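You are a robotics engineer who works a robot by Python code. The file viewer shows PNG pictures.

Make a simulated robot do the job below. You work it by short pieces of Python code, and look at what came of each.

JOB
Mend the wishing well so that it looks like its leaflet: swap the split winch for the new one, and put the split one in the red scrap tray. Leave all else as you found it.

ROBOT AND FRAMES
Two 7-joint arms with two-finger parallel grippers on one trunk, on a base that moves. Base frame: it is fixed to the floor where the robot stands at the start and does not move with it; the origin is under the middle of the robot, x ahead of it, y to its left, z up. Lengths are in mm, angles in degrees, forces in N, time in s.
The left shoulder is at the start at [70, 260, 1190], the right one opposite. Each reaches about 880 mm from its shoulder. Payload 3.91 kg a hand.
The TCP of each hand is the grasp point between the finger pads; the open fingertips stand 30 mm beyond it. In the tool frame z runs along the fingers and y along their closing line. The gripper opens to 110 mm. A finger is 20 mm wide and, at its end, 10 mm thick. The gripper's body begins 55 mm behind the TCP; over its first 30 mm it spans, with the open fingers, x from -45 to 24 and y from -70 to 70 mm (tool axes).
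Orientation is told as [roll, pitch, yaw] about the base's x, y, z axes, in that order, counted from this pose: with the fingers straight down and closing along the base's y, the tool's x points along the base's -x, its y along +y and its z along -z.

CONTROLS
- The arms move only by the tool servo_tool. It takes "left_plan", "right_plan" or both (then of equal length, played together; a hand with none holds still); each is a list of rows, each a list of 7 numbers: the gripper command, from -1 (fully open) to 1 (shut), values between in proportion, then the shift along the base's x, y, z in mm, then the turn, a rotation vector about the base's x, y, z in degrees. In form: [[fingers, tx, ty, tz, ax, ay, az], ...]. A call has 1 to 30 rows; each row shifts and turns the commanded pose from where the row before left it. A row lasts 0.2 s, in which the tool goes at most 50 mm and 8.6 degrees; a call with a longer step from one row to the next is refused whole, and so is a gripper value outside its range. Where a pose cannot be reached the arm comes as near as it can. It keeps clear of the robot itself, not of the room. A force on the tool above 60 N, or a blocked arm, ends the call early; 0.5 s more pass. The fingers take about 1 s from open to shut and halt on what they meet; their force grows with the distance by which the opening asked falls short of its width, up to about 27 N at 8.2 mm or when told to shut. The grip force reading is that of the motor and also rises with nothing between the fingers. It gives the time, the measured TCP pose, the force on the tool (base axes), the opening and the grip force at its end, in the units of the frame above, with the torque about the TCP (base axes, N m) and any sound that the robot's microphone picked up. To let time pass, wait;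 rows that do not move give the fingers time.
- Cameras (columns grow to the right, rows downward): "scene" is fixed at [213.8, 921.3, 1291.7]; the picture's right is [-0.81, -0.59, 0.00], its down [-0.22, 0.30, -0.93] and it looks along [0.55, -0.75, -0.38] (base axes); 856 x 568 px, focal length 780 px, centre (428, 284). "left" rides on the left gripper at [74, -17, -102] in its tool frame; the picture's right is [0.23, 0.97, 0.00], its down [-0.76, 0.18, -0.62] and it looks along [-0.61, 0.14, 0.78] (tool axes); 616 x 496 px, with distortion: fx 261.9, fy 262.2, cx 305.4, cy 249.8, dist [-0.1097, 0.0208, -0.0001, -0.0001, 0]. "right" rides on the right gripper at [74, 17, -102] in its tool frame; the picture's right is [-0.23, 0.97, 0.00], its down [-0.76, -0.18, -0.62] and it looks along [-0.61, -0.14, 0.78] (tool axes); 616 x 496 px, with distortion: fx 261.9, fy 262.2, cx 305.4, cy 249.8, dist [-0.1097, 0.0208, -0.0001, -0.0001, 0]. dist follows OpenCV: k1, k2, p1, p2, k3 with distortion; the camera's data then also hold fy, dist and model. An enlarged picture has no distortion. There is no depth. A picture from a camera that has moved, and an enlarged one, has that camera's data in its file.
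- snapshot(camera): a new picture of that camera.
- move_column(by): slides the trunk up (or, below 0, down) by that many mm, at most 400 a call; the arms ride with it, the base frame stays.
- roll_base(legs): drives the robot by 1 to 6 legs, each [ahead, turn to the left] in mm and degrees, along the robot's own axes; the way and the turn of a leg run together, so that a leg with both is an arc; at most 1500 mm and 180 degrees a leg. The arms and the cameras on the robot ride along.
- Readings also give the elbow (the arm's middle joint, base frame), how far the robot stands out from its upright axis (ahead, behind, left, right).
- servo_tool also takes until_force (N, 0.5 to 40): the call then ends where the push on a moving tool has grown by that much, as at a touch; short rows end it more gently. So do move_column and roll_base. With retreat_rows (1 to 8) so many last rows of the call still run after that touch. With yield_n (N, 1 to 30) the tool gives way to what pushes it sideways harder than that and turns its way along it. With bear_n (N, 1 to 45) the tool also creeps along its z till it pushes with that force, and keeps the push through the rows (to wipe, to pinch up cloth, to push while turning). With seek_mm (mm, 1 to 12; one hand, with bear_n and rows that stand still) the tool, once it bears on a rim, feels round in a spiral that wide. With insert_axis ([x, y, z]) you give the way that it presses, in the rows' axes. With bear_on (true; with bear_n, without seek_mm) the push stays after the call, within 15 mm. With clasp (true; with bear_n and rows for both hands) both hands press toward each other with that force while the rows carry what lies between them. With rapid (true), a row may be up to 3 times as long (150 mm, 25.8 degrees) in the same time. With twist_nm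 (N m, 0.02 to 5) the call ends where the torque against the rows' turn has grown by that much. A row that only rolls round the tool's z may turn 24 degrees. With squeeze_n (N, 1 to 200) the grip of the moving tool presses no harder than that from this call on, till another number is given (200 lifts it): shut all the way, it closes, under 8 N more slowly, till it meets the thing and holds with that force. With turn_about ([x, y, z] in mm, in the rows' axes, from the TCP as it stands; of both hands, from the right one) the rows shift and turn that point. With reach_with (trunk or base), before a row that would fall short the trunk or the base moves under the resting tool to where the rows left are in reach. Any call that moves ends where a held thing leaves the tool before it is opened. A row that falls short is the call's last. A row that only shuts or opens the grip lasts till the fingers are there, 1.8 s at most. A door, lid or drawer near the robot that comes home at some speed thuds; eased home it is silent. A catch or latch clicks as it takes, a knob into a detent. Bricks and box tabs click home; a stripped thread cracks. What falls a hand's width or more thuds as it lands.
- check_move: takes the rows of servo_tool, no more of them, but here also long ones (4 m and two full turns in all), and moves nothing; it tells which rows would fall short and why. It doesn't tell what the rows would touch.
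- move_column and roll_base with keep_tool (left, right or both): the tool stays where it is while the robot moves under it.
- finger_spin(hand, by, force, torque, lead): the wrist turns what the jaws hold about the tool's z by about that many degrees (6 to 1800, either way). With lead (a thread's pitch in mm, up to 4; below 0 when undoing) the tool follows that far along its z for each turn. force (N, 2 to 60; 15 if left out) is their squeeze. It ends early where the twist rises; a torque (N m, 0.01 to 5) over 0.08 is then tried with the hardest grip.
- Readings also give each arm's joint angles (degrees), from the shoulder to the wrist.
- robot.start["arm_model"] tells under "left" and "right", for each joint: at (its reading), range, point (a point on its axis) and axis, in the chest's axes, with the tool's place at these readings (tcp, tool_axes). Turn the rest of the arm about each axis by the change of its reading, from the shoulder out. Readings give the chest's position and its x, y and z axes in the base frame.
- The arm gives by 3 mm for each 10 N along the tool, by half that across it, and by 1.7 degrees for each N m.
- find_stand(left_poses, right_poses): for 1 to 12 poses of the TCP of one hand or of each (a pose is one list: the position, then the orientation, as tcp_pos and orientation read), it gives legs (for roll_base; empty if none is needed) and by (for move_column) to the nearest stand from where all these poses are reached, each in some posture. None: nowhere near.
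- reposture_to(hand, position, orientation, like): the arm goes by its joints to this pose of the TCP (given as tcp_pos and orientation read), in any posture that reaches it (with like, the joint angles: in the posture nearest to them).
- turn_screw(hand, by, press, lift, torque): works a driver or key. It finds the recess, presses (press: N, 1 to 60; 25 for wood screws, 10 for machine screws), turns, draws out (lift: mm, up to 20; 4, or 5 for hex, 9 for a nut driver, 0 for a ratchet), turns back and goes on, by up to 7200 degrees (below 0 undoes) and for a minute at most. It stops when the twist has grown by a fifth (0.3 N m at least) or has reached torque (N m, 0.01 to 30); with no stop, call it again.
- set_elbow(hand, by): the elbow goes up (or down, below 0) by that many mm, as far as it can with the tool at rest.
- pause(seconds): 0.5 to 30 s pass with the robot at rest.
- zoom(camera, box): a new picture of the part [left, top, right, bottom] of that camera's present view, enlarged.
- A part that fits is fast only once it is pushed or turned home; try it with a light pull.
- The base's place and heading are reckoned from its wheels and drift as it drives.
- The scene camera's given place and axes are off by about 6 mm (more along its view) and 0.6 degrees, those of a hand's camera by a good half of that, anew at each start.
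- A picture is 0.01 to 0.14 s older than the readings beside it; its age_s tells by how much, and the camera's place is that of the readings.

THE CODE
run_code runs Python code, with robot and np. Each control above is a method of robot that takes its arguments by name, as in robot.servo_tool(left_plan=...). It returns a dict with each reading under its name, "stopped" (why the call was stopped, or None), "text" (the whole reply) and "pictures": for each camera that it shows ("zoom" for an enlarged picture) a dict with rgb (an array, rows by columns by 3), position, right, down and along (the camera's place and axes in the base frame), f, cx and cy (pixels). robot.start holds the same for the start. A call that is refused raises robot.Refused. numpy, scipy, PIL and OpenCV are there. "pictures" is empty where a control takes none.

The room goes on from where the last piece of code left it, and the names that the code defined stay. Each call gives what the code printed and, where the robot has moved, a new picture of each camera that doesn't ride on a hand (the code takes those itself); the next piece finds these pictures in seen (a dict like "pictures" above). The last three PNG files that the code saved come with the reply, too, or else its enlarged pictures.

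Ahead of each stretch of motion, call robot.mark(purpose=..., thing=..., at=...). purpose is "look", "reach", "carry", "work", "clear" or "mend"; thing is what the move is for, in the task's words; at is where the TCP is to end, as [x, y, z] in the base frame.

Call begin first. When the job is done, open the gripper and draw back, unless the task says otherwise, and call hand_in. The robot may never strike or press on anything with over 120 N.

Request:
begin()

```text
The code runs in /workdir/runs/start0.
time: 0.0
left_tcp_pos: [442.5, 453.1, 1147.1]
left_orientation: [0.0, 0.0, 0.1]
left_wrist_force: [-0.1, 0.5, 0.1]
left_wrist_torque: [-0.03, 0.0, -0.02]
left_gripper_width: 110.0
left_grip_force: 0.1
left_joint angles: [-21.2, 136.8, 22.9, 107.4, -68.8, 38.6, 133.4]
left_elbow: [197.0, 509.1, 1446.9]
right_tcp_pos: [315.3, 27.3, 1152.8]
right_orientation: [-0.1, 0.0, 0.0]
right_wrist_force: [-0.2, -0.8, -0.7]
right_wrist_torque: [0.04, 0.01, -0.02]
right_gripper_width: 110.1
right_grip_force: 0.1
right_joint angles: [129.3, -1.9, -82.1, 116.0, -75.5, 37.3, -144.3]
right_elbow: [359.0, -217.4, 1432.8]
trunk travel left (down, up): [-700.0, 240.0]
robot x, y, heading: [-2.5, -1.2, 0.1]
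stands out: [496.0, 284.0, 594.0, 323.0]
chest position: [0.8, 0.3, 1190.5]
chest axes: [[1.0, 0.0, -0.0001], [0.0, 1.0, -0.0002], [0.0001, 0.0002, 1.0]]
at 0 s; pictures: scene
```

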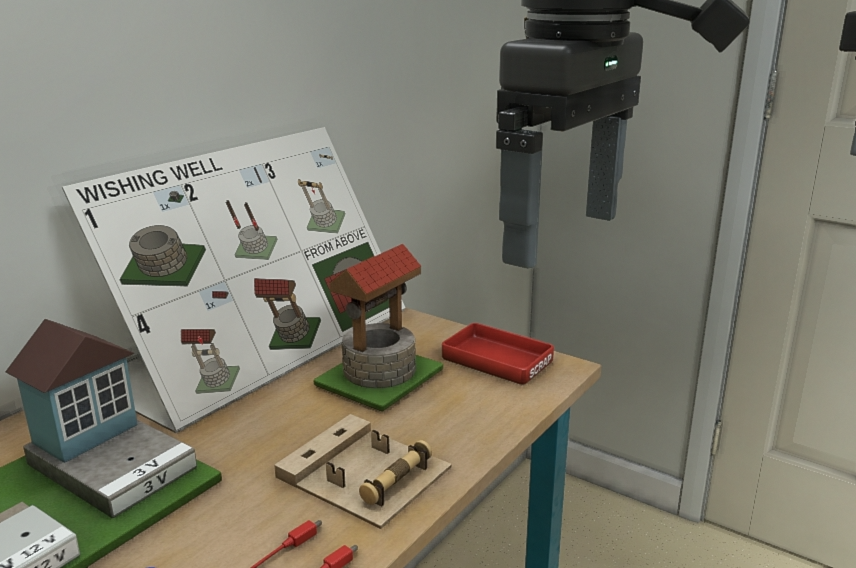

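```python
from PIL import Image
def save(p,name):
    Image.fromarray(p['rgb'].astype(np.uint8)).save(name)
print(robot.start.keys())
print(robot.start['arm_model'])
r=robot.zoom(camera='scene',box=[60,120,420,430]); z1=r['pictures']['zoom']; save(z1,'a.png')
print({k:v for k,v in z1.items() if k!='rgb'}, z1['rgb'].shape)
r=robot.zoom(camera='scene',box=[290,230,460,420]); z2=r['pictures']['zoom']; save(z2,'b.png')
r=robot.zoom(camera='scene',box=[265,400,465,535]); z3=r['pictures']['zoom']; save(z3,'c.png')
```

```text
dict_keys(['stopped', 'text', 'time', 'left_tcp_pos', 'left_orientation', 'left_wrist_force', 'left_wrist_torque', 'left_gripper_width', 'left_grip_force', 'left_joint angles', 'left_elbow', 'right_tcp_pos', 'right_orientation', 'right_wrist_force', 'right_wrist_torque', 'right_gripper_width', 'right_grip_force', 'right_joint angles', 'right_elbow', 'trunk travel left (down, up)', 'robot x, y, heading', 'stands out', 'chest position', 'chest axes', 'pictures', 'arm_model'])
{'left': {'at': [-21.15, 136.77, 22.93, 107.41, -68.78, 38.56, 133.37], 'range': [[-66.0, 170.0], [-23.0, 147.0], [-147.0, 147.0], [2.0, 144.0], [-84.0, 84.0], [-115.0, 115.0], [-172.0, 172.0]], 'point': [[69.8, 187.5, 0.1], [69.8, 259.9, 0.1], [99.7, 337.6, 77.3], [198.9, 510.2, 254.8], [408.8, 417.4, 208.4], [442.0, 452.6, 147.8], [442.0, 452.6, 92.8]], 'axis': [[0.0, -1.0, -0.0002], [0.9327, 0.0001, -0.3607], [-0.2628, -0.6847, -0.6797], [0.1358, 0.6712, -0.7287], [-0.5366, -0.5685, -0.6237], [-0.7272, 0.6864, 0.0], [-0.0002, -0.0003, 1.0]], 'slides': [False, False, False, False, False, False, False], 'tcp': [442.1, 452.7, -42.2], 'tool_axes': [[-1.0, -0.0005, -0.0002], [-0.0005, 1.0, 0.0003], [0.0002, 0.0003, -1.0]]}, 'right': {'at': [129.25, -1.91, -82.06, 115.95, -75.49, 37.31,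 -144.33], 'range': [[-66.0, 170.0], [-23.0, 147.0], [-147.0, 147.0], [2.0, 144.0], [-84.0, 84.0], [-115.0, 115.0], [-172.0, 172.0]], 'point': [[69.8, -188.0, 0.0], [69.8, -260.4, 0.0], [157.7, -256.6, 71.8], [359.1, -217.1, 242.1], [277.0, 0.4, 214.6], [315.2, 27.8, 153.0], [315.3, 27.8, 98.0]], 'axis': [[0.0, -1.0, -0.0002], [0.6329, 0.0002, -0.7743], [0.7738, 0.0332, 0.6325], [-0.6232, -0.1383, 0.7697], [0.6463, 0.463, 0.6065], [-0.5824, 0.8129, 0.0001], [0.0003, 0.0003, -1.0]], 'slides': [False, False, False, False, False, False, False], 'tcp': [315.3, 27.8, -37.0], 'tool_axes': [[-1.0, 0.0008, -0.0003], [0.0008, 1.0, 0.0003], [0.0003, 0.0003, -1.0]]}}
{'position': array([ 213.8,  921.3, 1291.7]), 'right': array([-0.8069, -0.5907,  0.    ]), 'down': array([-0.2223,  0.3037, -0.9264]), 'along': array([ 0.5472, -0.7476, -0.3764]), 'f': 1429.7, 'cx': 772.5, 'cy': 300.5, 'age_s': 0.122} (568, 856, 3)
at 0 s; pictures: a.png, b.png, c.png
```

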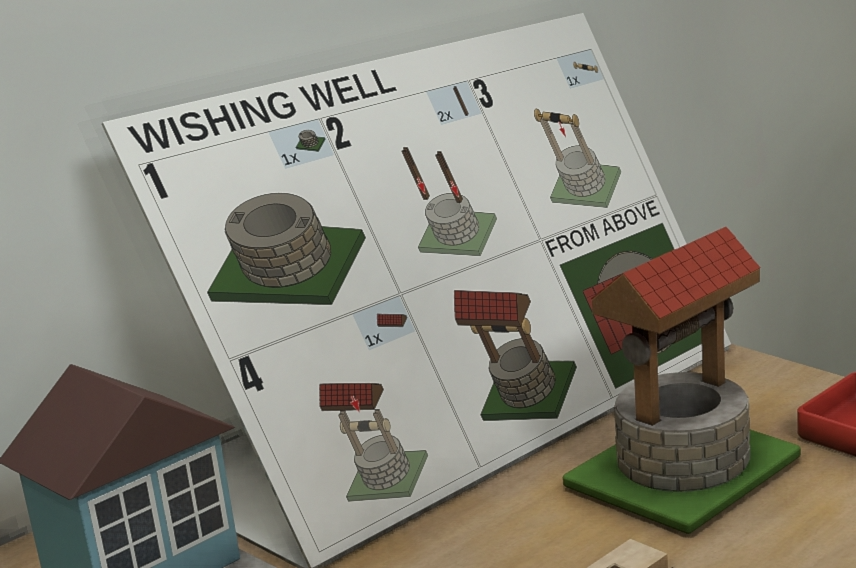

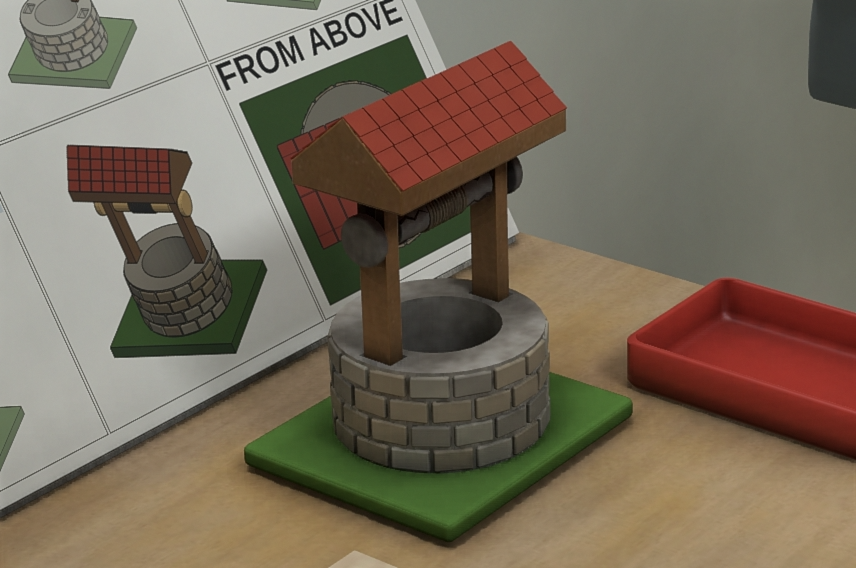

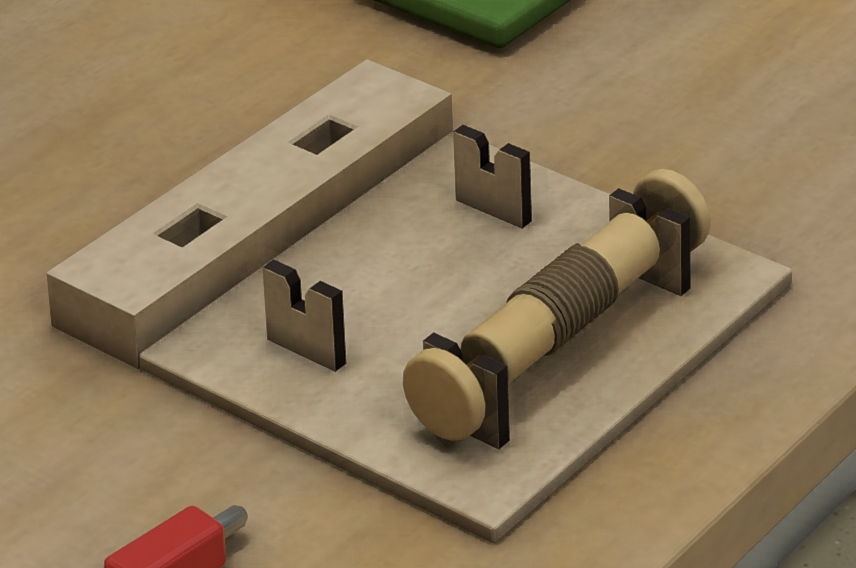

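```python
r=robot.zoom(camera='scene',box=[190,140,380,270]); save(r['pictures']['zoom'],'a.png')
r=robot.snapshot(camera='left'); L0=r['pictures']['left']; save(L0,'b.png')
r=robot.snapshot(camera='right'); R0=r['pictures']['right']; save(R0,'c.png')
for p in (L0,R0,robot.start['pictures']['scene']): print({k:v for k,v in p.items() if k!='rgb'})
```

```text
{'position': array([ 367.5,  435.3, 1249.9]), 'right': array([-0.2278,  0.9737, -0.0016]), 'down': array([0.7616, 0.1792, 0.6228]), 'along': array([ 0.6067,  0.1406, -0.7824]), 'f': 261.9, 'cx': 305.4, 'cy': 249.8, 'fy': 262.2, 'dist': array([-1.097e-01,  2.080e-02, -1.000e-04, -1.000e-04,  0.000e+00]), 'model': 'radial', 'age_s': 0.136}
{'position': array([ 241.5,   46. , 1255.9]), 'right': array([ 2.297e-01,  9.733e-01, -1.000e-04]), 'down': array([ 0.7608, -0.1794,  0.6237]), 'along': array([ 0.607 , -0.1434, -0.7817]), 'f': 261.9, 'cx': 305.4, 'cy': 249.8, 'fy': 262.2, 'dist': array([-1.097e-01,  2.080e-02, -1.000e-04, -1.000e-04,  0.000e+00]), 'model': 'radial', 'age_s': 0.129}
{'position': array([ 213.8,  921.3, 1291.7]), 'right': array([-0.8069, -0.5907,  0.    ]), 'down': array([-0.2223,  0.3037, -0.9264]), 'along': array([ 0.5472, -0.7476, -0.3764]), 'f': 780.3, 'cx': 428.0, 'cy': 284.0, 'age_s': 0.122}
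at 0 s; pictures: a.png, b.png, c.png
```

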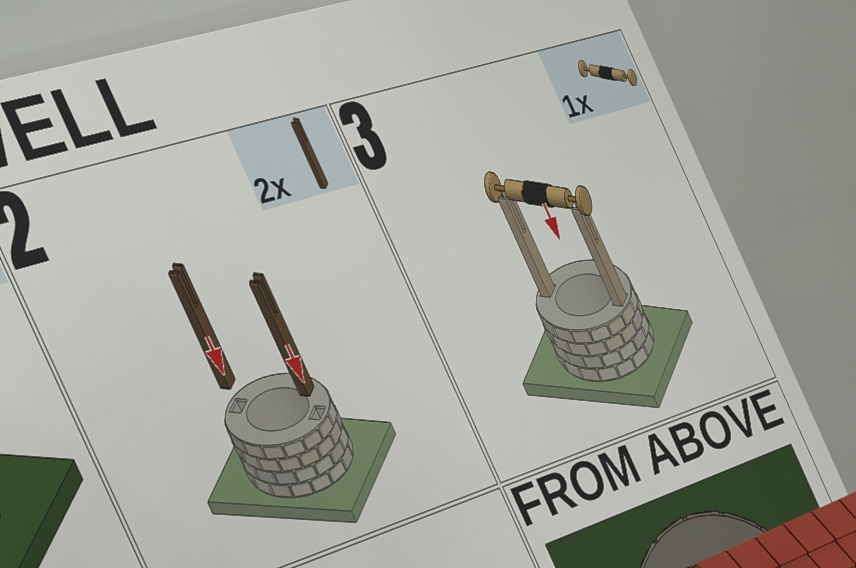

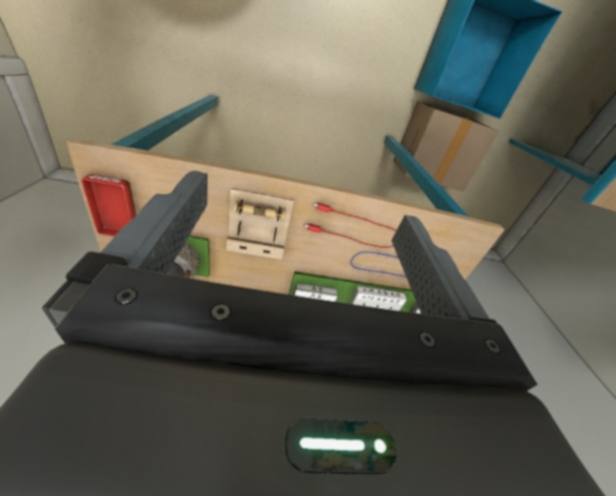

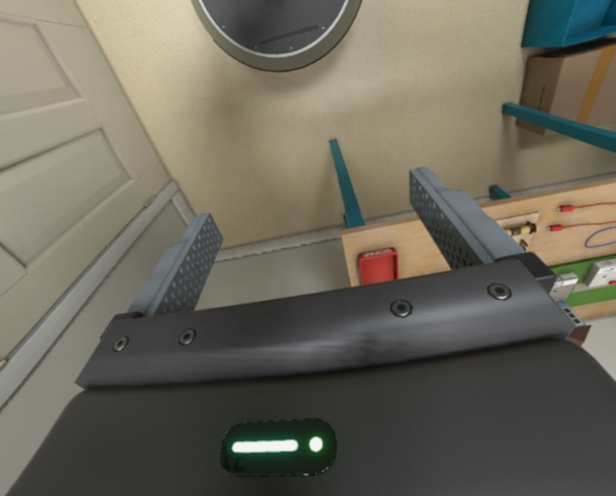

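```python
import cv2
def ray(p,u,v):
    fx=p['f']; fy=p.get('fy',fx)
    if 'dist' in p and p['dist'] is not None:
        K=np.array([[fx,0,p['cx']],[0,fy,p['cy']],[0,0,1.]])
        xy=cv2.undistortPointsIter(np.array([[[u,v]]],float),K,np.array(p['dist'],float),None,None,(3,100,1e-9))[0,0]
    else: xy=np.array([(u-p['cx'])/fx,(v-p['cy'])/fy])
    d=xy[0]*np.array(p['right'])+xy[1]*np.array(p['down'])+np.array(p['along'])
    return np.array(p['position'],float),d/np.linalg.norm(d)
def proj(p,X):
    X=np.atleast_2d(np.array(X,float))-p['position']
    c=np.stack([X@p['right'],X@p['down'],X@p['along']],1)
    x=c[:,0]/c[:,2]; y=c[:,1]/c[:,2]
    if 'dist' in p and p['dist'] is not None:
        k1,k2,p1,p2,k3=p['dist']; r2=x*x+y*y; s=1+k1*r2+k2*r2*r2+k3*r2**3
        x,y=x*s+2*p1*x*y+p2*(r2+2*x*x), y*s+p1*(r2+2*y*y)+2*p2*x*y
    return np.stack([p['f']*x+p['cx'],p.get('fy',p['f'])*y+p['cy']],1)
def tri(*obs):
    A=np.zeros((3,3));b=np.zeros(3);rs=[]
    for p,u,v in obs:
        o,d=ray(p,u,v); M=np.eye(3)-np.outer(d,d); A+=M;b+=M@o; rs.append((o,M))
    X=np.linalg.solve(A,b)
    return X.round(1),[round(float(np.linalg.norm(M@(X-o))),1) for o,M in rs]
def onz(p,u,v,z):
    o,d=ray(p,u,v); return (o+d*(z-o[2])/d[2]).round(1)
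r=robot.zoom(camera='left',box=[205,175,315,270]); zl1=r['pictures']['zoom']; save(zl1,'a.png')
r=robot.zoom(camera='left',box=[60,130,230,290]); zl2=r['pictures']['zoom']; save(zl2,'b.png')
r=robot.zoom(camera='right',box=[330,200,560,310]); zr1=r['pictures']['zoom']; save(zr1,'c.png')
for p in (zl1,zl2,zr1): print({k:v for k,v in p.items() if k!='rgb'},p['rgb'].shape)
```

```text
{'position': array([ 367.5,  435.3, 1249.9]), 'right': array([-0.2278,  0.9737, -0.0016]), 'down': array([0.7616, 0.1792, 0.6228]), 'along': array([ 0.6067,  0.1406, -0.7824]), 'f': 1349.4, 'cx': 548.1, 'cy': 394.5, 'age_s': 0.136} (500, 616, 3)
{'position': array([ 367.5,  435.3, 1249.9]), 'right': array([-0.2278,  0.9737, -0.0016]), 'down': array([0.7616, 0.1792, 0.6228]), 'along': array([ 0.6067,  0.1406, -0.7824]), 'f': 732.1, 'cx': 800.5, 'cy': 376.2, 'age_s': 0.136} (500, 616, 3)
{'position': array([ 241.5,   46. , 1255.9]), 'right': array([ 2.297e-01,  9.733e-01, -1.000e-04]), 'down': array([ 0.7608, -0.1794,  0.6237]), 'along': array([ 0.607 , -0.1434, -0.7817]), 'f': 621.1, 'cx': -58.6, 'cy': 236.3, 'age_s': 0.129} (500, 616, 3)
at 0 s; pictures: a.png, b.png, c.png
```

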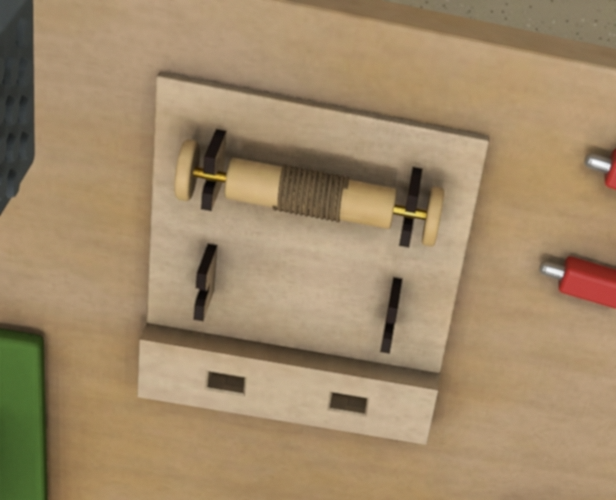

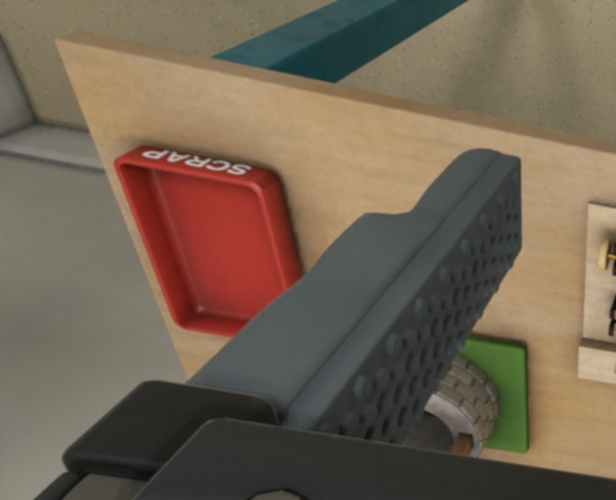

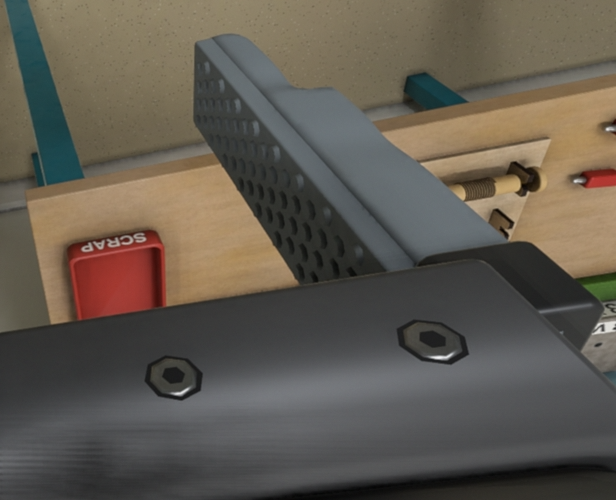

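```python
S0=robot.start['pictures']['scene']
pairs={'plate x- y+':((497,530),(489,139)),'plate x- y-':((791,270),(159,73)),'blk x+y+':((47,273),(427,444)),'blk x+y-':((367,60),(138,397)),'blk x-y-':((452,96),(140,340)),'blk x-y+':((135,316),(437,390)),'sock+':((191,225),(348,403)),'sock-':((323,135),(226,383)),'rope':((563,297),(311,194))}
for k,(a,b) in pairs.items(): print(k,tri((z3,*a),(zl1,*b)))
print('table corner',tri((S0,601,365),(zl2,56,39),(zr1,27,201)))
print('table corner',tri((S0,601,365),(zl2,56,39)))
print('table corner',tri((S0,601,365),(zr1,27,201)))
print('green x-y+',tri((z2,450,531),(zl2,527,343)))
print('green x+y+',tri((z2,246,450),(zl2,528,450)))
```

```text
plate x- y+ (array([601.2, 466.9, 803.9]), [0.4, 0.4])
plate x- y- (array([602.8, 347.8, 804.6]), [0.3, 0.3])
blk x+y+ (array([741.5, 469.4, 815.6]), [0.5, 0.5])
blk x+y- (array([743.4, 349.1, 815.8]), [0.5, 0.5])
blk x-y- (array([713.9, 348.5, 815.2]), [0.7, 0.7])
blk x-y+ (array([712.4, 468.4, 814.9]), [0.5, 0.5])
sock+ (array([727.2, 433.8, 815.6]), [0.3, 0.3])
sock- (array([728. , 383.8, 815.7]), [0.4, 0.4])
rope (array([629.3, 407.2, 820. ]), [0.4, 0.4])
table corner (array([570.7,  46.4, 803.9]), [0.5, 0.5, 0.2])
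table corner (array([571.4,  44.8, 802.7]), [0.3, 0.3])
table corner (array([570.6,  46.5, 803.8]), [0.3, 0.3])
green x-y+ (array([726.6, 309.7, 809.8]), [1.6, 1.6])
green x+y+ (array([837.1, 310.9, 811. ]), [0.5, 0.5])
at 0 s; pictures: none, as the robot has not moved
```

```python
r=robot.zoom(camera='scene',box=[320,240,440,330]); z4=r['pictures']['zoom']; save(z4,'a.png')
r=robot.zoom(camera='scene',box=[305,315,450,415]); z5=r['pictures']['zoom']; save(z5,'b.png')
r=robot.zoom(camera='scene',box=[165,270,330,400]); z6=r['pictures']['zoom']; save(z6,'c.png')
print(z4['f'],z5['f'])
```

```text
4924.5 4432.0
at 0 s; pictures: a.png, b.png, c.png
```

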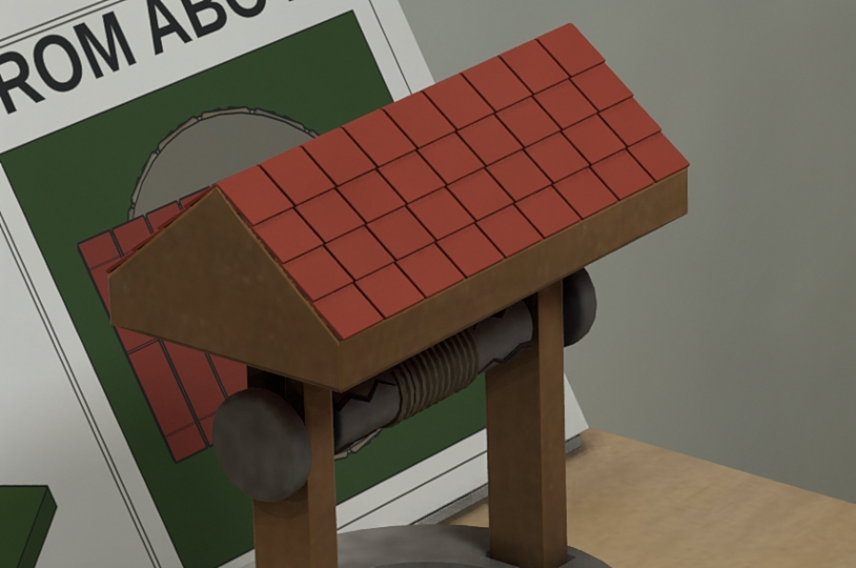

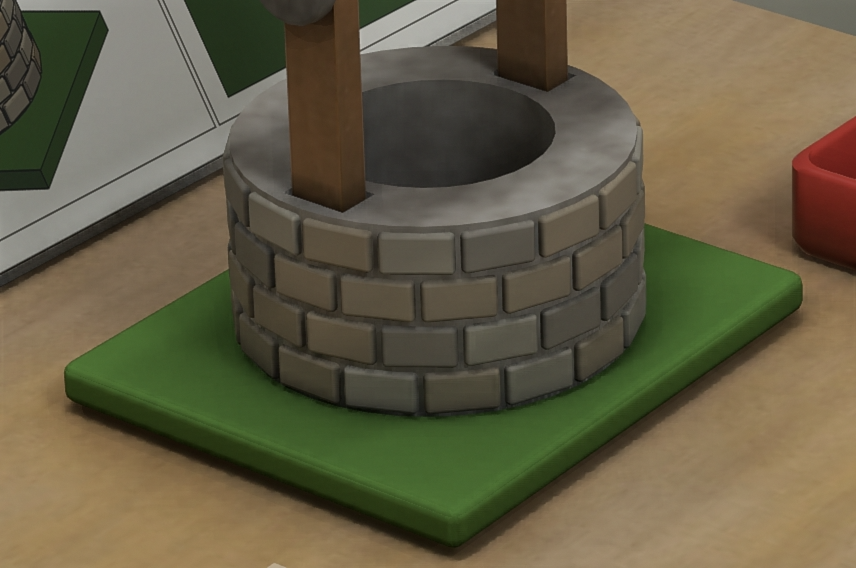

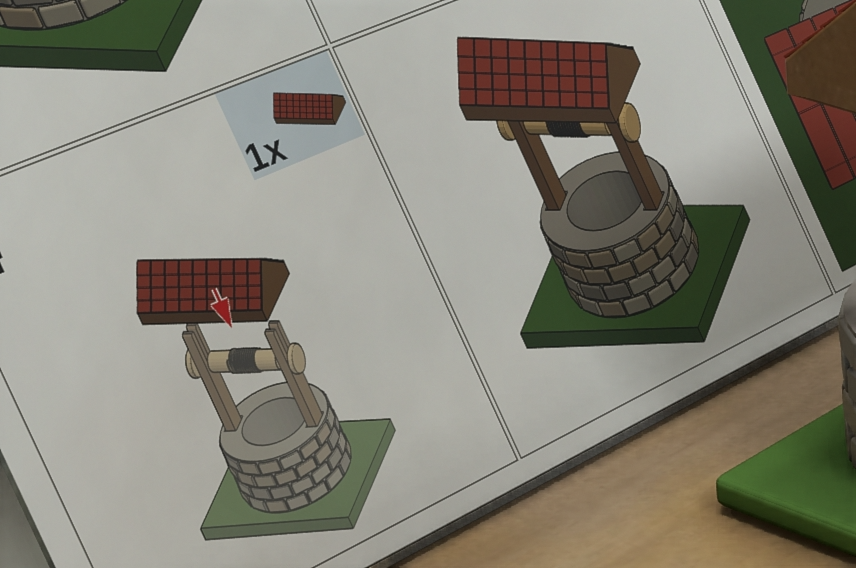

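```python
from scipy.optimize import least_squares
def Rz(a):
    a=np.radians(a);return np.array([[np.cos(a),-np.sin(a),0],[np.sin(a),np.cos(a),0],[0,0,1]])
names=['cx','cy','yaw','gx','gy','gz','zt','ps','pw','pt','rw','rl','rz0','rz1','rz2']
x0=[782,250,0,55,60,810,860,38,9,5,27,52,940,950,975]
def pts(x):
    d=dict(zip(names,x)); globals().update({'_'+k:v for k,v in d.items()})
    o=[]
    o+=[(z5,(-_gx,_gy,_gz),(457,520)),(z5,(_gx,_gy,_gz),(62,368)),(z5,(-_gx,-_gy,_gz),(805,276))]
    o+=[(z5,(-_pw,_ps+_pt,_zt),(343,208)),(z5,(_pw,_ps+_pt,_zt),(291,191)),(z5,(-_pw,_ps-_pt,_zt),(366,197))]
    o+=[(z5,(-_pw,-_ps+_pt,_zt),(546,87)),(z5,(_pw,-_ps+_pt,_zt),(498,72)),(z5,(-_pw,-_ps-_pt,_zt),(567,78))]
    o+=[(z4,(0,_rl,_rz2),(218,187)),(z4,(0,-_rl,_rz2),(570,25)),(z4,(-_rw,_rl,_rz1),(341,341)),(z4,(-_rw,_rl,_rz0),(341,391)),(z4,(-_rw,-_rl,_rz1),(688,168)),(z4,(-_rw,-_rl,_rz0),(688,213)),(z4,(_rw,_rl,_rz1),(110,275)),(z4,(_rw,_rl,_rz0),(111,324))]
    return o
def res(x):
    r=[]
    for p,X,uv in pts(x):
        W=Rz(x[2])@np.array(X)+[x[0],x[1],0]
        r+=list(proj(p,W)[0]-uv)
    r.append((x[5]-810)*10)
    return np.array(r)
s=least_squares(res,x0); print(dict(zip(names,s.x.round(1)))); print(s.fun.round(1))
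wf=s.x.copy()
# winch discs
for uv in [(258,446)]:
    o,d=ray(z4,*uv); t=(wf[0]-o[0])/d[0]; print('disc outer centre',o+d*t)
o,d=ray(z4,435,375); t=(wf[0]-o[0])/d[0]; print('rope',o+d*t)
# leaflet
for uv in [(176,430),(345,345)]: print('leaflet bottom',onz(S0,*uv,800))
print('table far corner',onz(z2,525,235,800))
# tray
for uv in [(442,345),(475,323),(553,345),(524,371)]: print('tray top',onz(S0,*uv,822))
print(tri((S0,553,345),(zl2,115,161)),tri((S0,524,371),(zl2,274,168)))
# new winch
print('disc+',tri((z3,440,395),(zl1,438,217)),'disc-',tri((z3,676,205),(zl1,183,170)))
```

```text
{'cx': np.float64(787.9), 'cy': np.float64(243.2), 'yaw': np.float64(1.4), 'gx': np.float64(55.9), 'gy': np.float64(64.8), 'gz': np.float64(810.0), 'zt': np.float64(857.7), 'ps': np.float64(36.5), 'pw': np.float64(7.2), 'pt': np.float64(3.6), 'rw': np.float64(27.9), 'rl': np.float64(54.5), 'rz0': np.float64(933.9), 'rz1': np.float64(943.8), 'rz2': np.float64(967.9)}
[-0.5 -1.7 -3.5  0.2 -2.6  1.8  0.2  0.6  0.5  0.2 -1.3 -1.1  1.4  1.1
 -1.1  0.5 -0.4 -1.3  0.5 -0.6  3.4  0.6  0.1  0.6  1.7  0.2 -0.3 -1.3
 -0.2 -0.3 -0.2  0.7  1.3 -0.  -0. ]
disc outer centre [787.87182663 288.24179198 912.08533651]
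rope [787.87182663 235.75828554 908.49093036]
leaflet bottom [899.1 474.1 800. ]
leaflet bottom [888.3 197.1 800. ]
table far corner [894.4  45.5 800. ]
tray top [753.1 152.7 822. ]
tray top [755.5  67.9 822. ]
tray top [633.   64.7 822. ]
tray top [628.1 151.3 822. ]
(array([628.7,  74. , 827.1]), [0.2, 0.2]) (array([613.7, 169.5, 832.3]), [4.4, 4.4])
disc+ (array([628.1, 453.9, 820.5]), [0.3, 0.3]) disc- (array([629.4, 361.3, 821.1]), [0.4, 0.4])
at 0 s; pictures: none, as the robot has not moved
```

```python
from scipy.spatial.transform import Rotation as Rot
AM=robot.start['arm_model']
def fk(h,q):
    m=AM[h]; R=np.eye(3); t=np.zeros(3); P=[]
    for i in range(7):
        a=np.array(m['axis'][i]);a=a/np.linalg.norm(a); p=np.array(m['point'][i])
        P.append(R@p+t)
        Ri=Rot.from_rotvec(a*np.radians(q[i]-m['at'][i])).as_matrix()
        t=t+R@(p-Ri@p); R=R@Ri
    return R@np.array(m['tcp'])+t, R@np.array(m['tool_axes']).T, P
R0t=np.diag([-1.,1,-1])
def Rori(o): return Rot.from_euler('xyz',o,degrees=True).as_matrix()@R0t
def ik(h,pos,R,q0,w=0.02):
    rg=np.array(AM[h]['range'])
    def f(q):
        p,Rq,_=fk(h,q)
        return np.r_[p-pos,Rot.from_matrix(Rq@R.T).as_rotvec()*300,w*(q-q0)]
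    s=least_squares(f,np.clip(q0,rg[:,0]+2.1,rg[:,1]-2.1),bounds=(rg[:,0]+2,rg[:,1]-2))
    return s.x,np.linalg.norm(s.fun[:6])
def follow(h,base,poses,q0,cz=1190.5):
    q=np.array(q0,float); p,R,_=fk(h,q)
    for pos,o in poses:
        pc=Rz(-base[2])@(np.array(pos,float)-[base[0],base[1],cz]); Rc=Rz(-base[2])@Rori(o)
        rv=Rot.from_matrix(Rc@R.T).as_rotvec()
        for s_ in np.linspace(0,1,8)[1:]:
            q,e=ik(h,p+(pc-p)*s_,Rot.from_rotvec(rv*s_).as_matrix()@R,q)
        p,R=pc,Rc
        el=Rz(base[2])@fk(h,q)[2][3]+[base[0],base[1],cz]
        print(h,pos,o,q.round(0),round(e,1),'elbow',el.round(0))
qL=AM['left']['at'];qR=AM['right']['at']
for base in [(235,75,18)]:
    for yl in (-90,90):
        follow('left',base,[((788,243,930),(0,0,yl)),((690,110,835),(0,0,0)),((629,407,838),(0,0,yl)),((788,243,930),(0,0,yl))],qL)
        follow('right',base,[((788,243,955),(0,0,yl)),((690,110,835),(0,0,0)),((629,407,838),(0,0,yl)),((788,243,930),(0,0,yl))],qR)
print(robot.find_stand(left_poses=[[788,243,930,0,0,-90],[629,407,838,0,0,-90],[690,110,835,0,0,0]],right_poses=[[788,243,955,0,0,90],[788,243,1030,0,0,90]])['text'])
```

```text
left (788, 243, 930) (0, 0, -90) [-64. 145.  61. 117. -45.   8.  65.] 228.9 elbow [ 445.  622. 1320.]
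left (690, 110, 835) (0, 0, 0) [-64. 145.  54. 132. -35.  -0. 164.] 309.2 elbow [ 445.  623. 1317.]
left (629, 407, 838) (0, 0, -90) [-64. 145.  39. 122. -40.  -0.  60.] 99.7 elbow [ 444.  627. 1310.]
left (788, 243, 930) (0, 0, -90) [-64. 145.  61. 117. -45.   8.  65.] 228.9 elbow [ 445.  622. 1320.]
right (788, 243, 955) (0, 0, -90) [ 102.   -4. -108.   67.  -77.   18.  -91.] 0.0 elbow [ 715.   18. 1257.]
right (690, 110, 835) (0, 0, 0) [  96.   12. -120.  110.  -61.   -4. -156.] 0.0 elbow [ 754.  -83. 1217.]
right (629, 407, 838) (0, 0, -90) [ 79. -21. -91.  59. -81. -11. -84.] 49.6 elbow [ 650.  109. 1123.]
right (788, 243, 930) (0, 0, -90) [  96.   -4. -101.   64.  -82.   10.  -94.] 0.0 elbow [ 721.   18. 1222.]
left (788, 243, 930) (0, 0, 90) [-64. 145.  65.  83. -73.  37. 170.] 392.4 elbow [ 445.  621. 1322.]
left (690, 110, 835) (0, 0, 0) [-64. 145.  54. 132. -35.  -0. 164.] 309.2 elbow [ 445.  623. 1317.]
left (629, 407, 838) (0, 0, 90) [-64. 143. -13. 142.  37. -38. 170.] 260.2 elbow [ 416.  653. 1294.]
left (788, 243, 930) (0, 0, 90) [-64. 145.   8. 142.  35. -45. 170.] 390.1 elbow [ 435.  638. 1300.]
right (788, 243, 955) (0, 0, 90) [ 141.  -21. -145.  107.   -7.   22. -170.] 286.0 elbow [ 562.   68. 1443.]
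right (690, 110, 835) (0, 0, 0) [ 110.   -1. -145.  112.  -32.    2. -149.] 0.0 elbow [ 721.  -17. 1297.]
right (629, 407, 838) (0, 0, 90) [  96.  -21. -108.  123.  -82.  -28. -170.] 270.7 elbow [ 657.  110. 1216.]
right (788, 243, 930) (0, 0, 90) [ 109.  -15. -120.  137.  -82.  -30. -170.] 271.6 elbow [ 670.   75. 1290.]
legs: [[0.0, 14.0], [309.2, 0.0], [0.0, 1.0]]
by: 100.0
at 0 s; pictures: scene
```

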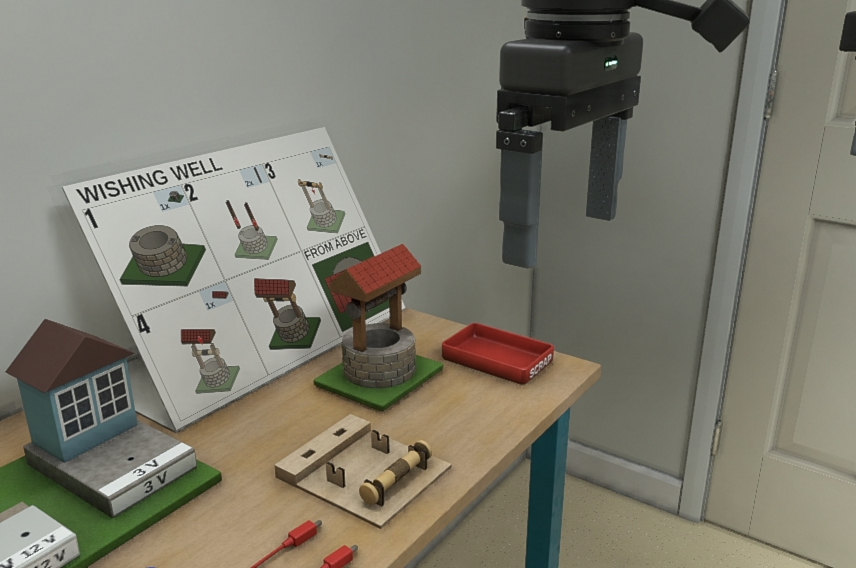

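```python
def best(h,base,pos,o,q0,cz=1190.5):
    pc=Rz(-base[2])@(np.array(pos,float)-[base[0],base[1],cz]); Rc=Rz(-base[2])@Rori(o)
    q,e=ik(h,pc,Rc,np.array(q0,float))
    el=Rz(base[2])@fk(h,q)[2][3]+[base[0],base[1],cz]
    return q,e,el
for base in [(255,45,20),(240,80,18),(250,60,15)]:
    print(base)
    for pos,o in [((788,243,930),(0,0,-90)),((788,243,1000),(0,0,-90)),((690,110,835),(0,0,0)),((629,407,838),(0,0,-90)),((660,480,1060),(0,0,-90))]:
        q,e,el=best('left',base,pos,o,[100,20,-100,90,-60,10,70]); print(' L',pos,q.round(0),round(e,1),el.round(0))
    for pos,o in [((788,243,955),(0,0,-90)),((788,243,1040),(0,0,-90)),((680,-150,1040),(0,0,-90))]:
        q,e,el=best('right',base,pos,o,[100,20,-100,90,-60,10,-90]); print(' R',pos,q.round(0),round(e,1),el.round(0))
base=(255,45,20)
q1,e,el=best('left',base,(660,480,1060),(0,0,-90),[100,20,-100,90,-60,10,70])
for s_ in np.linspace(0,1,9):
    q=np.array(qL)*(1-s_)+q1*s_; p,R,P=fk('left',q); T=lambda v:(Rz(base[2])@v+[base[0],base[1],1190.5]).round(0)
    print(T(p),(Rz(base[2])@R[:,2]).round(2),T(P[3]))
```

```text
(255, 45, 20)
 L (788, 243, 930) [ 102.   -5. -114.   70.  -70.   19.   56.] 0.0 [ 600.  380. 1256.]
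 L (788, 243, 1000) [ 109.   -5. -112.   71.  -74.   26.   56.] 0.0 [ 589.  377. 1303.]
 L (690, 110, 835) [  84.  -14. -101.   81.  -80.   -4.  165.] 0.0 [ 609.  324. 1147.]
 L (629, 407, 838) [  94.   29. -115.  109.  -67.   -4.   59.] 0.0 [ 502.  579. 1200.]
 L (660, 480, 1060) [ 119.   34. -110.  100.  -82.   22.   44.] 0.0 [ 446.  589. 1340.]
 R (788, 243, 955) [ 103.   -6. -109.   68.  -75.   19.  -86.] 0.0 [ 731.   13. 1263.]
 R (788, 243, 1040) [ 112.   -7. -108.   66.  -80.   28.  -88.] 0.0 [ 714.   12. 1319.]
 R (680, -150, 1040) [ 149.   45. -145.  142.  -56.   20.  -77.] 17.9 [ 654. -357. 1418.]
(240, 80, 18)
 L (788, 243, 930) [ 102.   -8. -115.   66.  -70.   21.   58.] 0.0 [ 599.  382. 1254.]
 L (788, 243, 1000) [ 109.   -8. -113.   66.  -74.   28.   57.] 0.0 [ 588.  379. 1301.]
 L (690, 110, 835) [  83.  -17. -100.   74.  -80.   -4.  163.] 0.0 [ 602.  322. 1144.]
 L (629, 407, 838) [  93.   26. -115.  109.  -67.   -5.   64.] 0.0 [ 519.  591. 1198.]
 L (660, 480, 1060) [ 118.   32. -109.  102.  -82.   22.   50.] 0.0 [ 458.  610. 1340.]
 R (788, 243, 955) [ 103.   -3. -110.   70.  -75.   19.  -88.] 0.0 [ 722.   16. 1265.]
 R (788, 243, 1040) [ 112.   -4. -108.   69.  -80.   27.  -90.] 0.0 [ 705.   15. 1321.]
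 R (680, -150, 1040) [ 150.   50. -145.  142.  -61.   19.  -83.] 0.5 [ 617. -362. 1401.]
(250, 60, 15)
 L (788, 243, 930) [ 102.    0. -112.   76.  -72.   17.   61.] 0.0 [ 617.  400. 1256.]
 L (788, 243, 1000) [ 109.    1. -110.   76.  -76.   23.   60.] 0.0 [ 606.  398. 1303.]
 L (690, 110, 835) [  84.  -10. -101.   84.  -80.   -5.  169.] 0.0 [ 627.  330. 1147.]
 L (629, 407, 838) [  94.   33. -115.  114.  -67.   -6.   63.] 0.0 [ 523.  593. 1198.]
 L (660, 480, 1060) [ 121.   39. -112.  107.  -82.   22.   50.] 0.0 [ 458.  610. 1340.]
 R (788, 243, 955) [ 103.  -12. -112.   62.  -74.   23.  -90.] 0.0 [ 703.   20. 1263.]
 R (788, 243, 1040) [ 113.  -12. -111.   61.  -78.   32.  -93.] 0.0 [ 684.   21. 1320.]
 R (680, -150, 1040) [ 132.   50. -118.  142.  -73.   20.  -77.] 0.1 [ 654. -384. 1356.]
[ 516.  622. 1148.] [ 0.  0. -1.] [ 267.  592. 1445.]
[ 440.  684. 1136.] [ 0.14 -0.08 -0.99] [ 167.  622. 1402.]
[ 402.  701. 1081.] [ 0.27 -0.21 -0.94] [ 109.  646. 1325.]
[ 417.  678. 1016.] [ 0.34 -0.37 -0.86] [ 106.  668. 1239.]
[472. 627. 972.] [ 0.32 -0.52 -0.79] [ 154.  684. 1173.]
[539. 563. 959.] [ 0.22 -0.59 -0.77] [ 237.  690. 1148.]
[595. 506. 974.] [ 0.09 -0.55 -0.83] [ 330.  680. 1174.]
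[ 634.  475. 1006.] [ 0.   -0.34 -0.94] [ 405.  647. 1243.]
[ 660.  480. 1060.] [ 0.  0. -1.] [ 446.  589. 1340.]
at 0 s; pictures: none, as the robot has not moved
```

```python
for z in (0,100,200,300): print(z,[onz(R0,u,v,z) for u,v in [(285,72),(360,5),(200,22)]])
print('leg foot',onz(R0,333,141,0),onz(L0,216,99,0),tri((R0,333,141),(L0,216,99)))
print('leg2 foot',onz(L0,388,138,0))
print('door wall',onz(S0,706,522,0),onz(S0,570,478,0),onz(S0,830,568,0))
print('box',onz(L0,415,100,200),onz(L0,445,0,200))
print('house top',onz(S0,46,320,950),onz(S0,46,320,1000))
```

```text
0 [array([287.1, -51.3,   0. ]), array([130.4, 280.9,   0. ]), array([  35.2, -321.6,    0. ])]
100 [array([283.5, -43.5, 100. ]), array([139.2, 262.2, 100. ]), array([  51.6, -292.4,  100. ])]
200 [array([279.8, -35.8, 200. ]), array([148.1, 243.5, 200. ]), array([  68. , -263.1,  200. ])]
300 [array([276.2, -28. , 300. ]), array([156.9, 224.8, 300. ]), array([  84.5, -233.8,  300. ])]
leg foot [613.2  90.7   0. ] [613.4  93.1  -0. ] (array([615. ,  91.1,  -6.9]), [0.3, 0.3])
leg2 foot [601.  883.1   0. ]
door wall [ 590.  -775.1    0. ] [ 948.5 -738.4    0. ] [ 305.4 -782.8    0. ]
box [408.6 855.  200. ] [111.7 821.7 200. ]
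house top [973.6 559.  950. ] [ 862.4  612.  1000. ]
at 0 s; pictures: none, as the robot has not moved
```

```python
def show(r,hands=('left','right')):
    print('t',r['time'],'stopped',r['stopped'])
    for h in hands:
        print(h,r[h+'_tcp_pos'],r[h+'_orientation'],'F',r[h+'_wrist_force'],'T',r[h+'_wrist_torque'],'w',r[h+'_gripper_width'],'g',r[h+'_grip_force'],'q',r[h+'_joint angles'])
    for l in r['text'].split('\n'):
        if any(k in l.lower() for k in ('sound','heard','click','thud','short','mean')): print('  >>',l)
    global last; last=r
robot.mark(purpose='reach',thing='wishing well roof',at=[788,243,1030])
r=robot.roll_base(legs=[[260,20]]); print(r['text']); last=r
```

```text
time: 2.0
left_tcp_pos: [525.6, 616.8, 1149.2]
left_orientation: [0.1, -0.1, 19.6]
left_wrist_force: [-0.5, 0.1, 0.9]
left_wrist_torque: [0.01, 0.0, 0.01]
left_gripper_width: 110.0
left_grip_force: 0.1
left_joint angles: [-21.1, 136.8, 22.9, 107.4, -68.8, 38.6, 133.3]
left_elbow: [277.5, 591.5, 1444.3]
right_tcp_pos: [549.1, 174.0, 1153.0]
right_orientation: [0.0, -0.1, 19.6]
right_wrist_force: [-0.4, -0.1, 0.7]
right_wrist_torque: [0.02, -0.01, -0.03]
right_gripper_width: 110.1
right_grip_force: 0.1
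right_joint angles: [129.2, -1.9, -82.1, 116.0, -75.5, 37.3, -144.3]
right_elbow: [673.9, -41.8, 1432.2]
trunk travel left (down, up): [-700.0, 240.0]
robot x, y, heading: [259.6, 44.8, 19.6]
stands out: [494.0, 284.0, 593.0, 323.0]
chest position: [261.7, 42.1, 1189.5]
chest axes: [[0.9423, 0.3348, 0.0017], [-0.3348, 0.9423, 0.0006], [-0.0014, -0.0011, 1.0]]
at 2 s; pictures: scene
```

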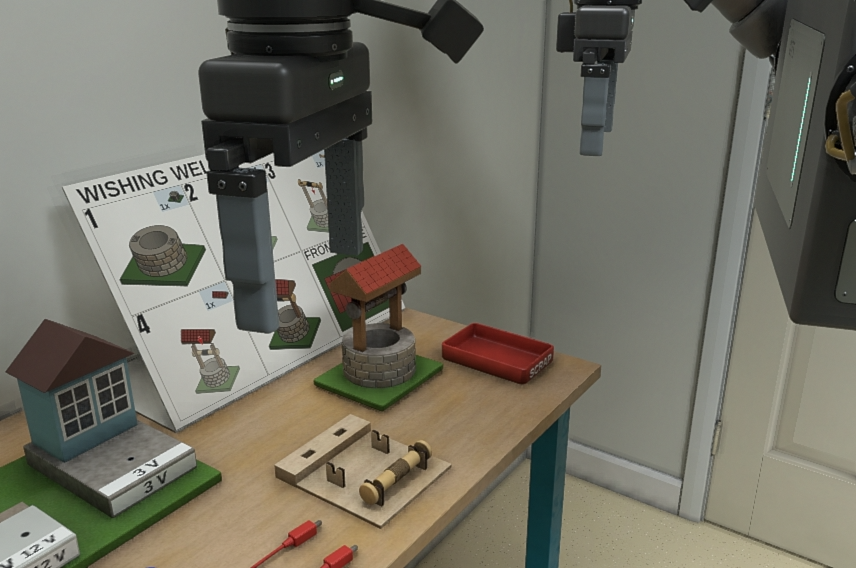

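```python
S1=seen['scene']
r=robot.snapshot(camera='left'); L1=r['pictures']['left']; save(L1,'a.png')
r=robot.snapshot(camera='right'); R1=r['pictures']['right']; save(R1,'b.png')
def g(w): return float(np.clip(1-2*w/110,-1,1))
def plan(h,way,start=None,step=45,astep=8.0,ease=True):
    """way: list of (pos, ori, width or None(shut)); rows from the measured (or given) pose"""
    if start is None: start=(last[h+'_tcp_pos'],last[h+'_orientation'])
    p=np.array(start[0],float); R=Rori(start[1]); rows=[]
    for w in way:
        pos,o,gr=w[:3]; st=w[3] if len(w)>3 else step
        R1_=Rori(o); rv=Rot.from_matrix(R1_@R.T).as_rotvec(degrees=True); d=np.array(pos,float)-p
        n=max(1,int(np.ceil(max(np.linalg.norm(d)/st,np.linalg.norm(rv)/astep))))
        rows+=[[gr,*(d/n).tolist(),*(rv/n).tolist()] for _ in range(n)]
        p=np.array(pos,float);R=R1_
    return rows
rows=plan('right',[((788,243,1020),(0,0,-88.6),g(84))])
print(len(rows)); print(robot.check_move(right_plan=rows)['text'])
rowsL=plan('left',[((660,480,1060),(0,0,-88.6),g(40)),((788,243,1000),(0,0,-88.6),g(40))])
print(robot.check_move(left_plan=rowsL)['text'])
```

```text
14
every row is in reach
left hand would fall short: row 15, 16, 17, 18, 19, 20, 21 (row 15: joint 2, 5 at its end (1 is at the shoulder); short by 19.0 mm and 0.0 degrees; another posture of the arm reaches the last pose; with reach_with the robot looks for a place from which the rows are in reach)
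at 2 s; pictures: scene, a.png, b.png
```

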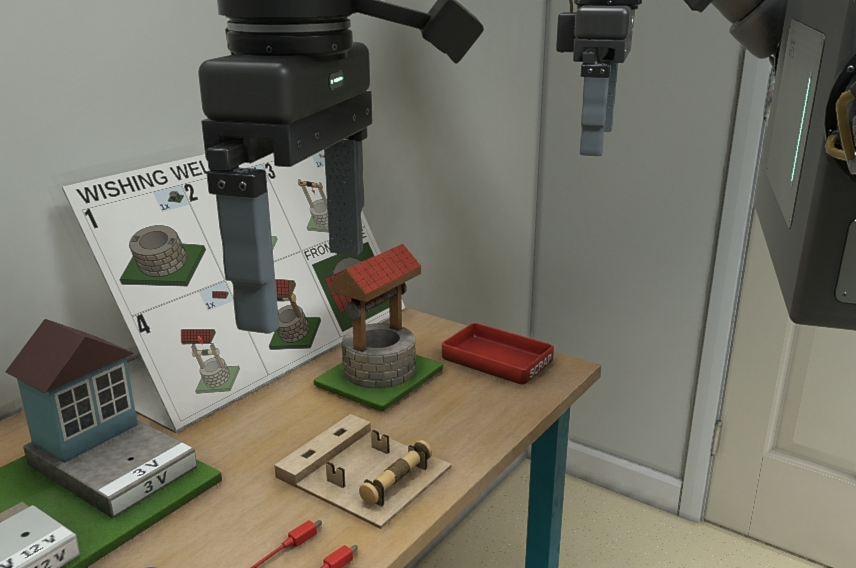

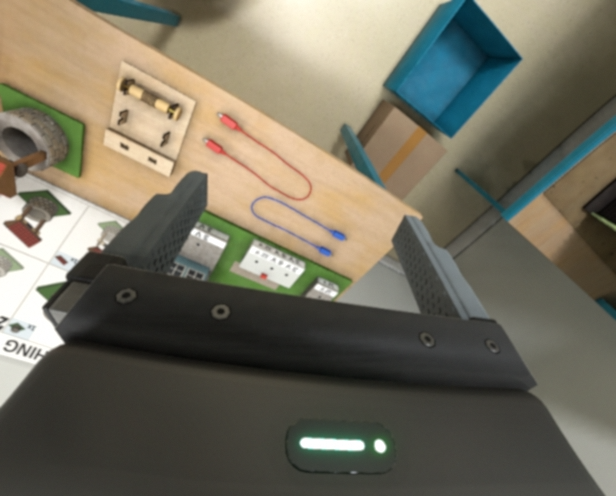

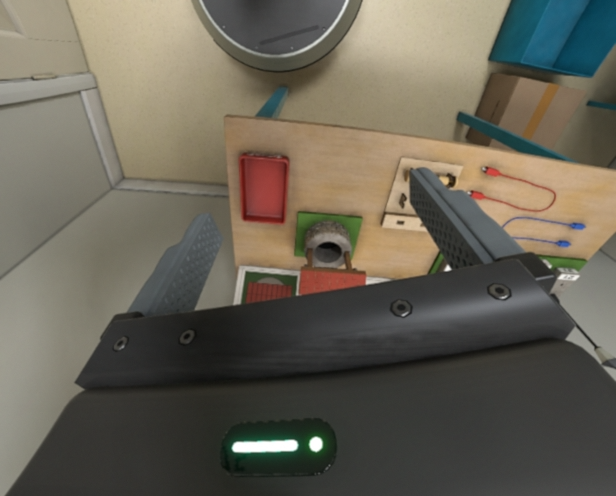

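```python
def zoom(cam,box,name):
    p=robot.zoom(camera=cam,box=box)['pictures']['zoom']; save(p,name); return p
zr2=zoom('right',[275,200,385,305],'a.png')
zl3=zoom('left',[90,55,210,180],'b.png')
zr3=zoom('right',[215,105,345,235],'c.png')
```

```text
at 2 s; pictures: a.png, b.png, c.png
```

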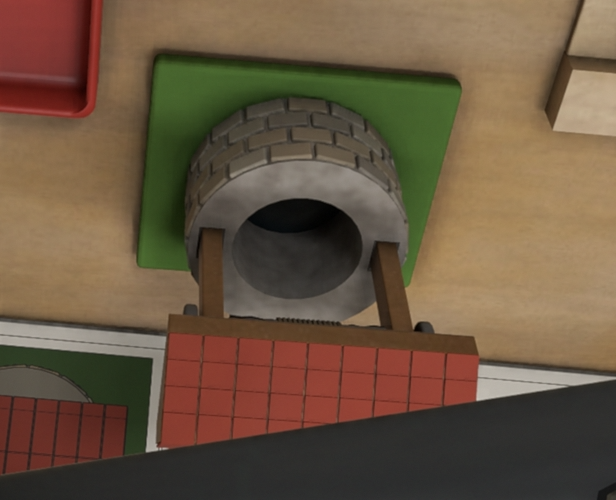

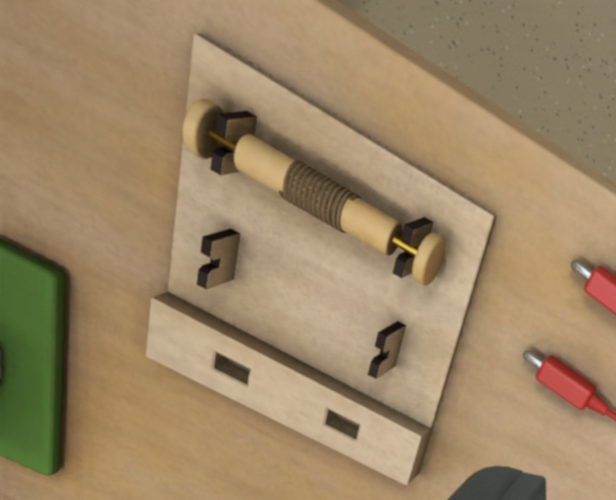

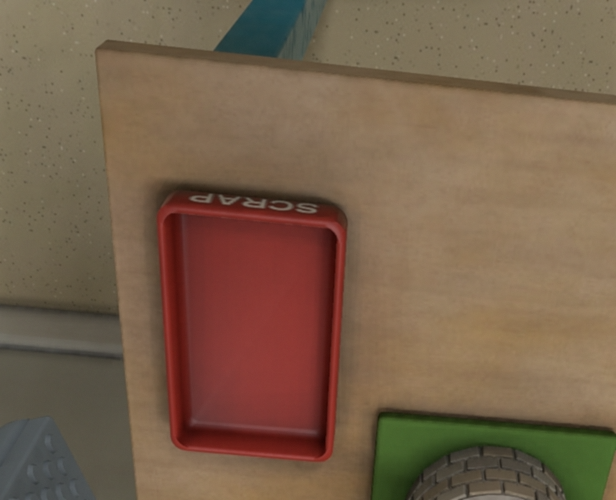

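```python
zl4=zoom('left',[0,75,110,200],'a.png')
zr4=zoom('right',[375,145,475,240],'b.png')
zr5=zoom('right',[230,255,310,310],'c.png')
```

```text
at 2 s; pictures: a.png, b.png, c.png
```

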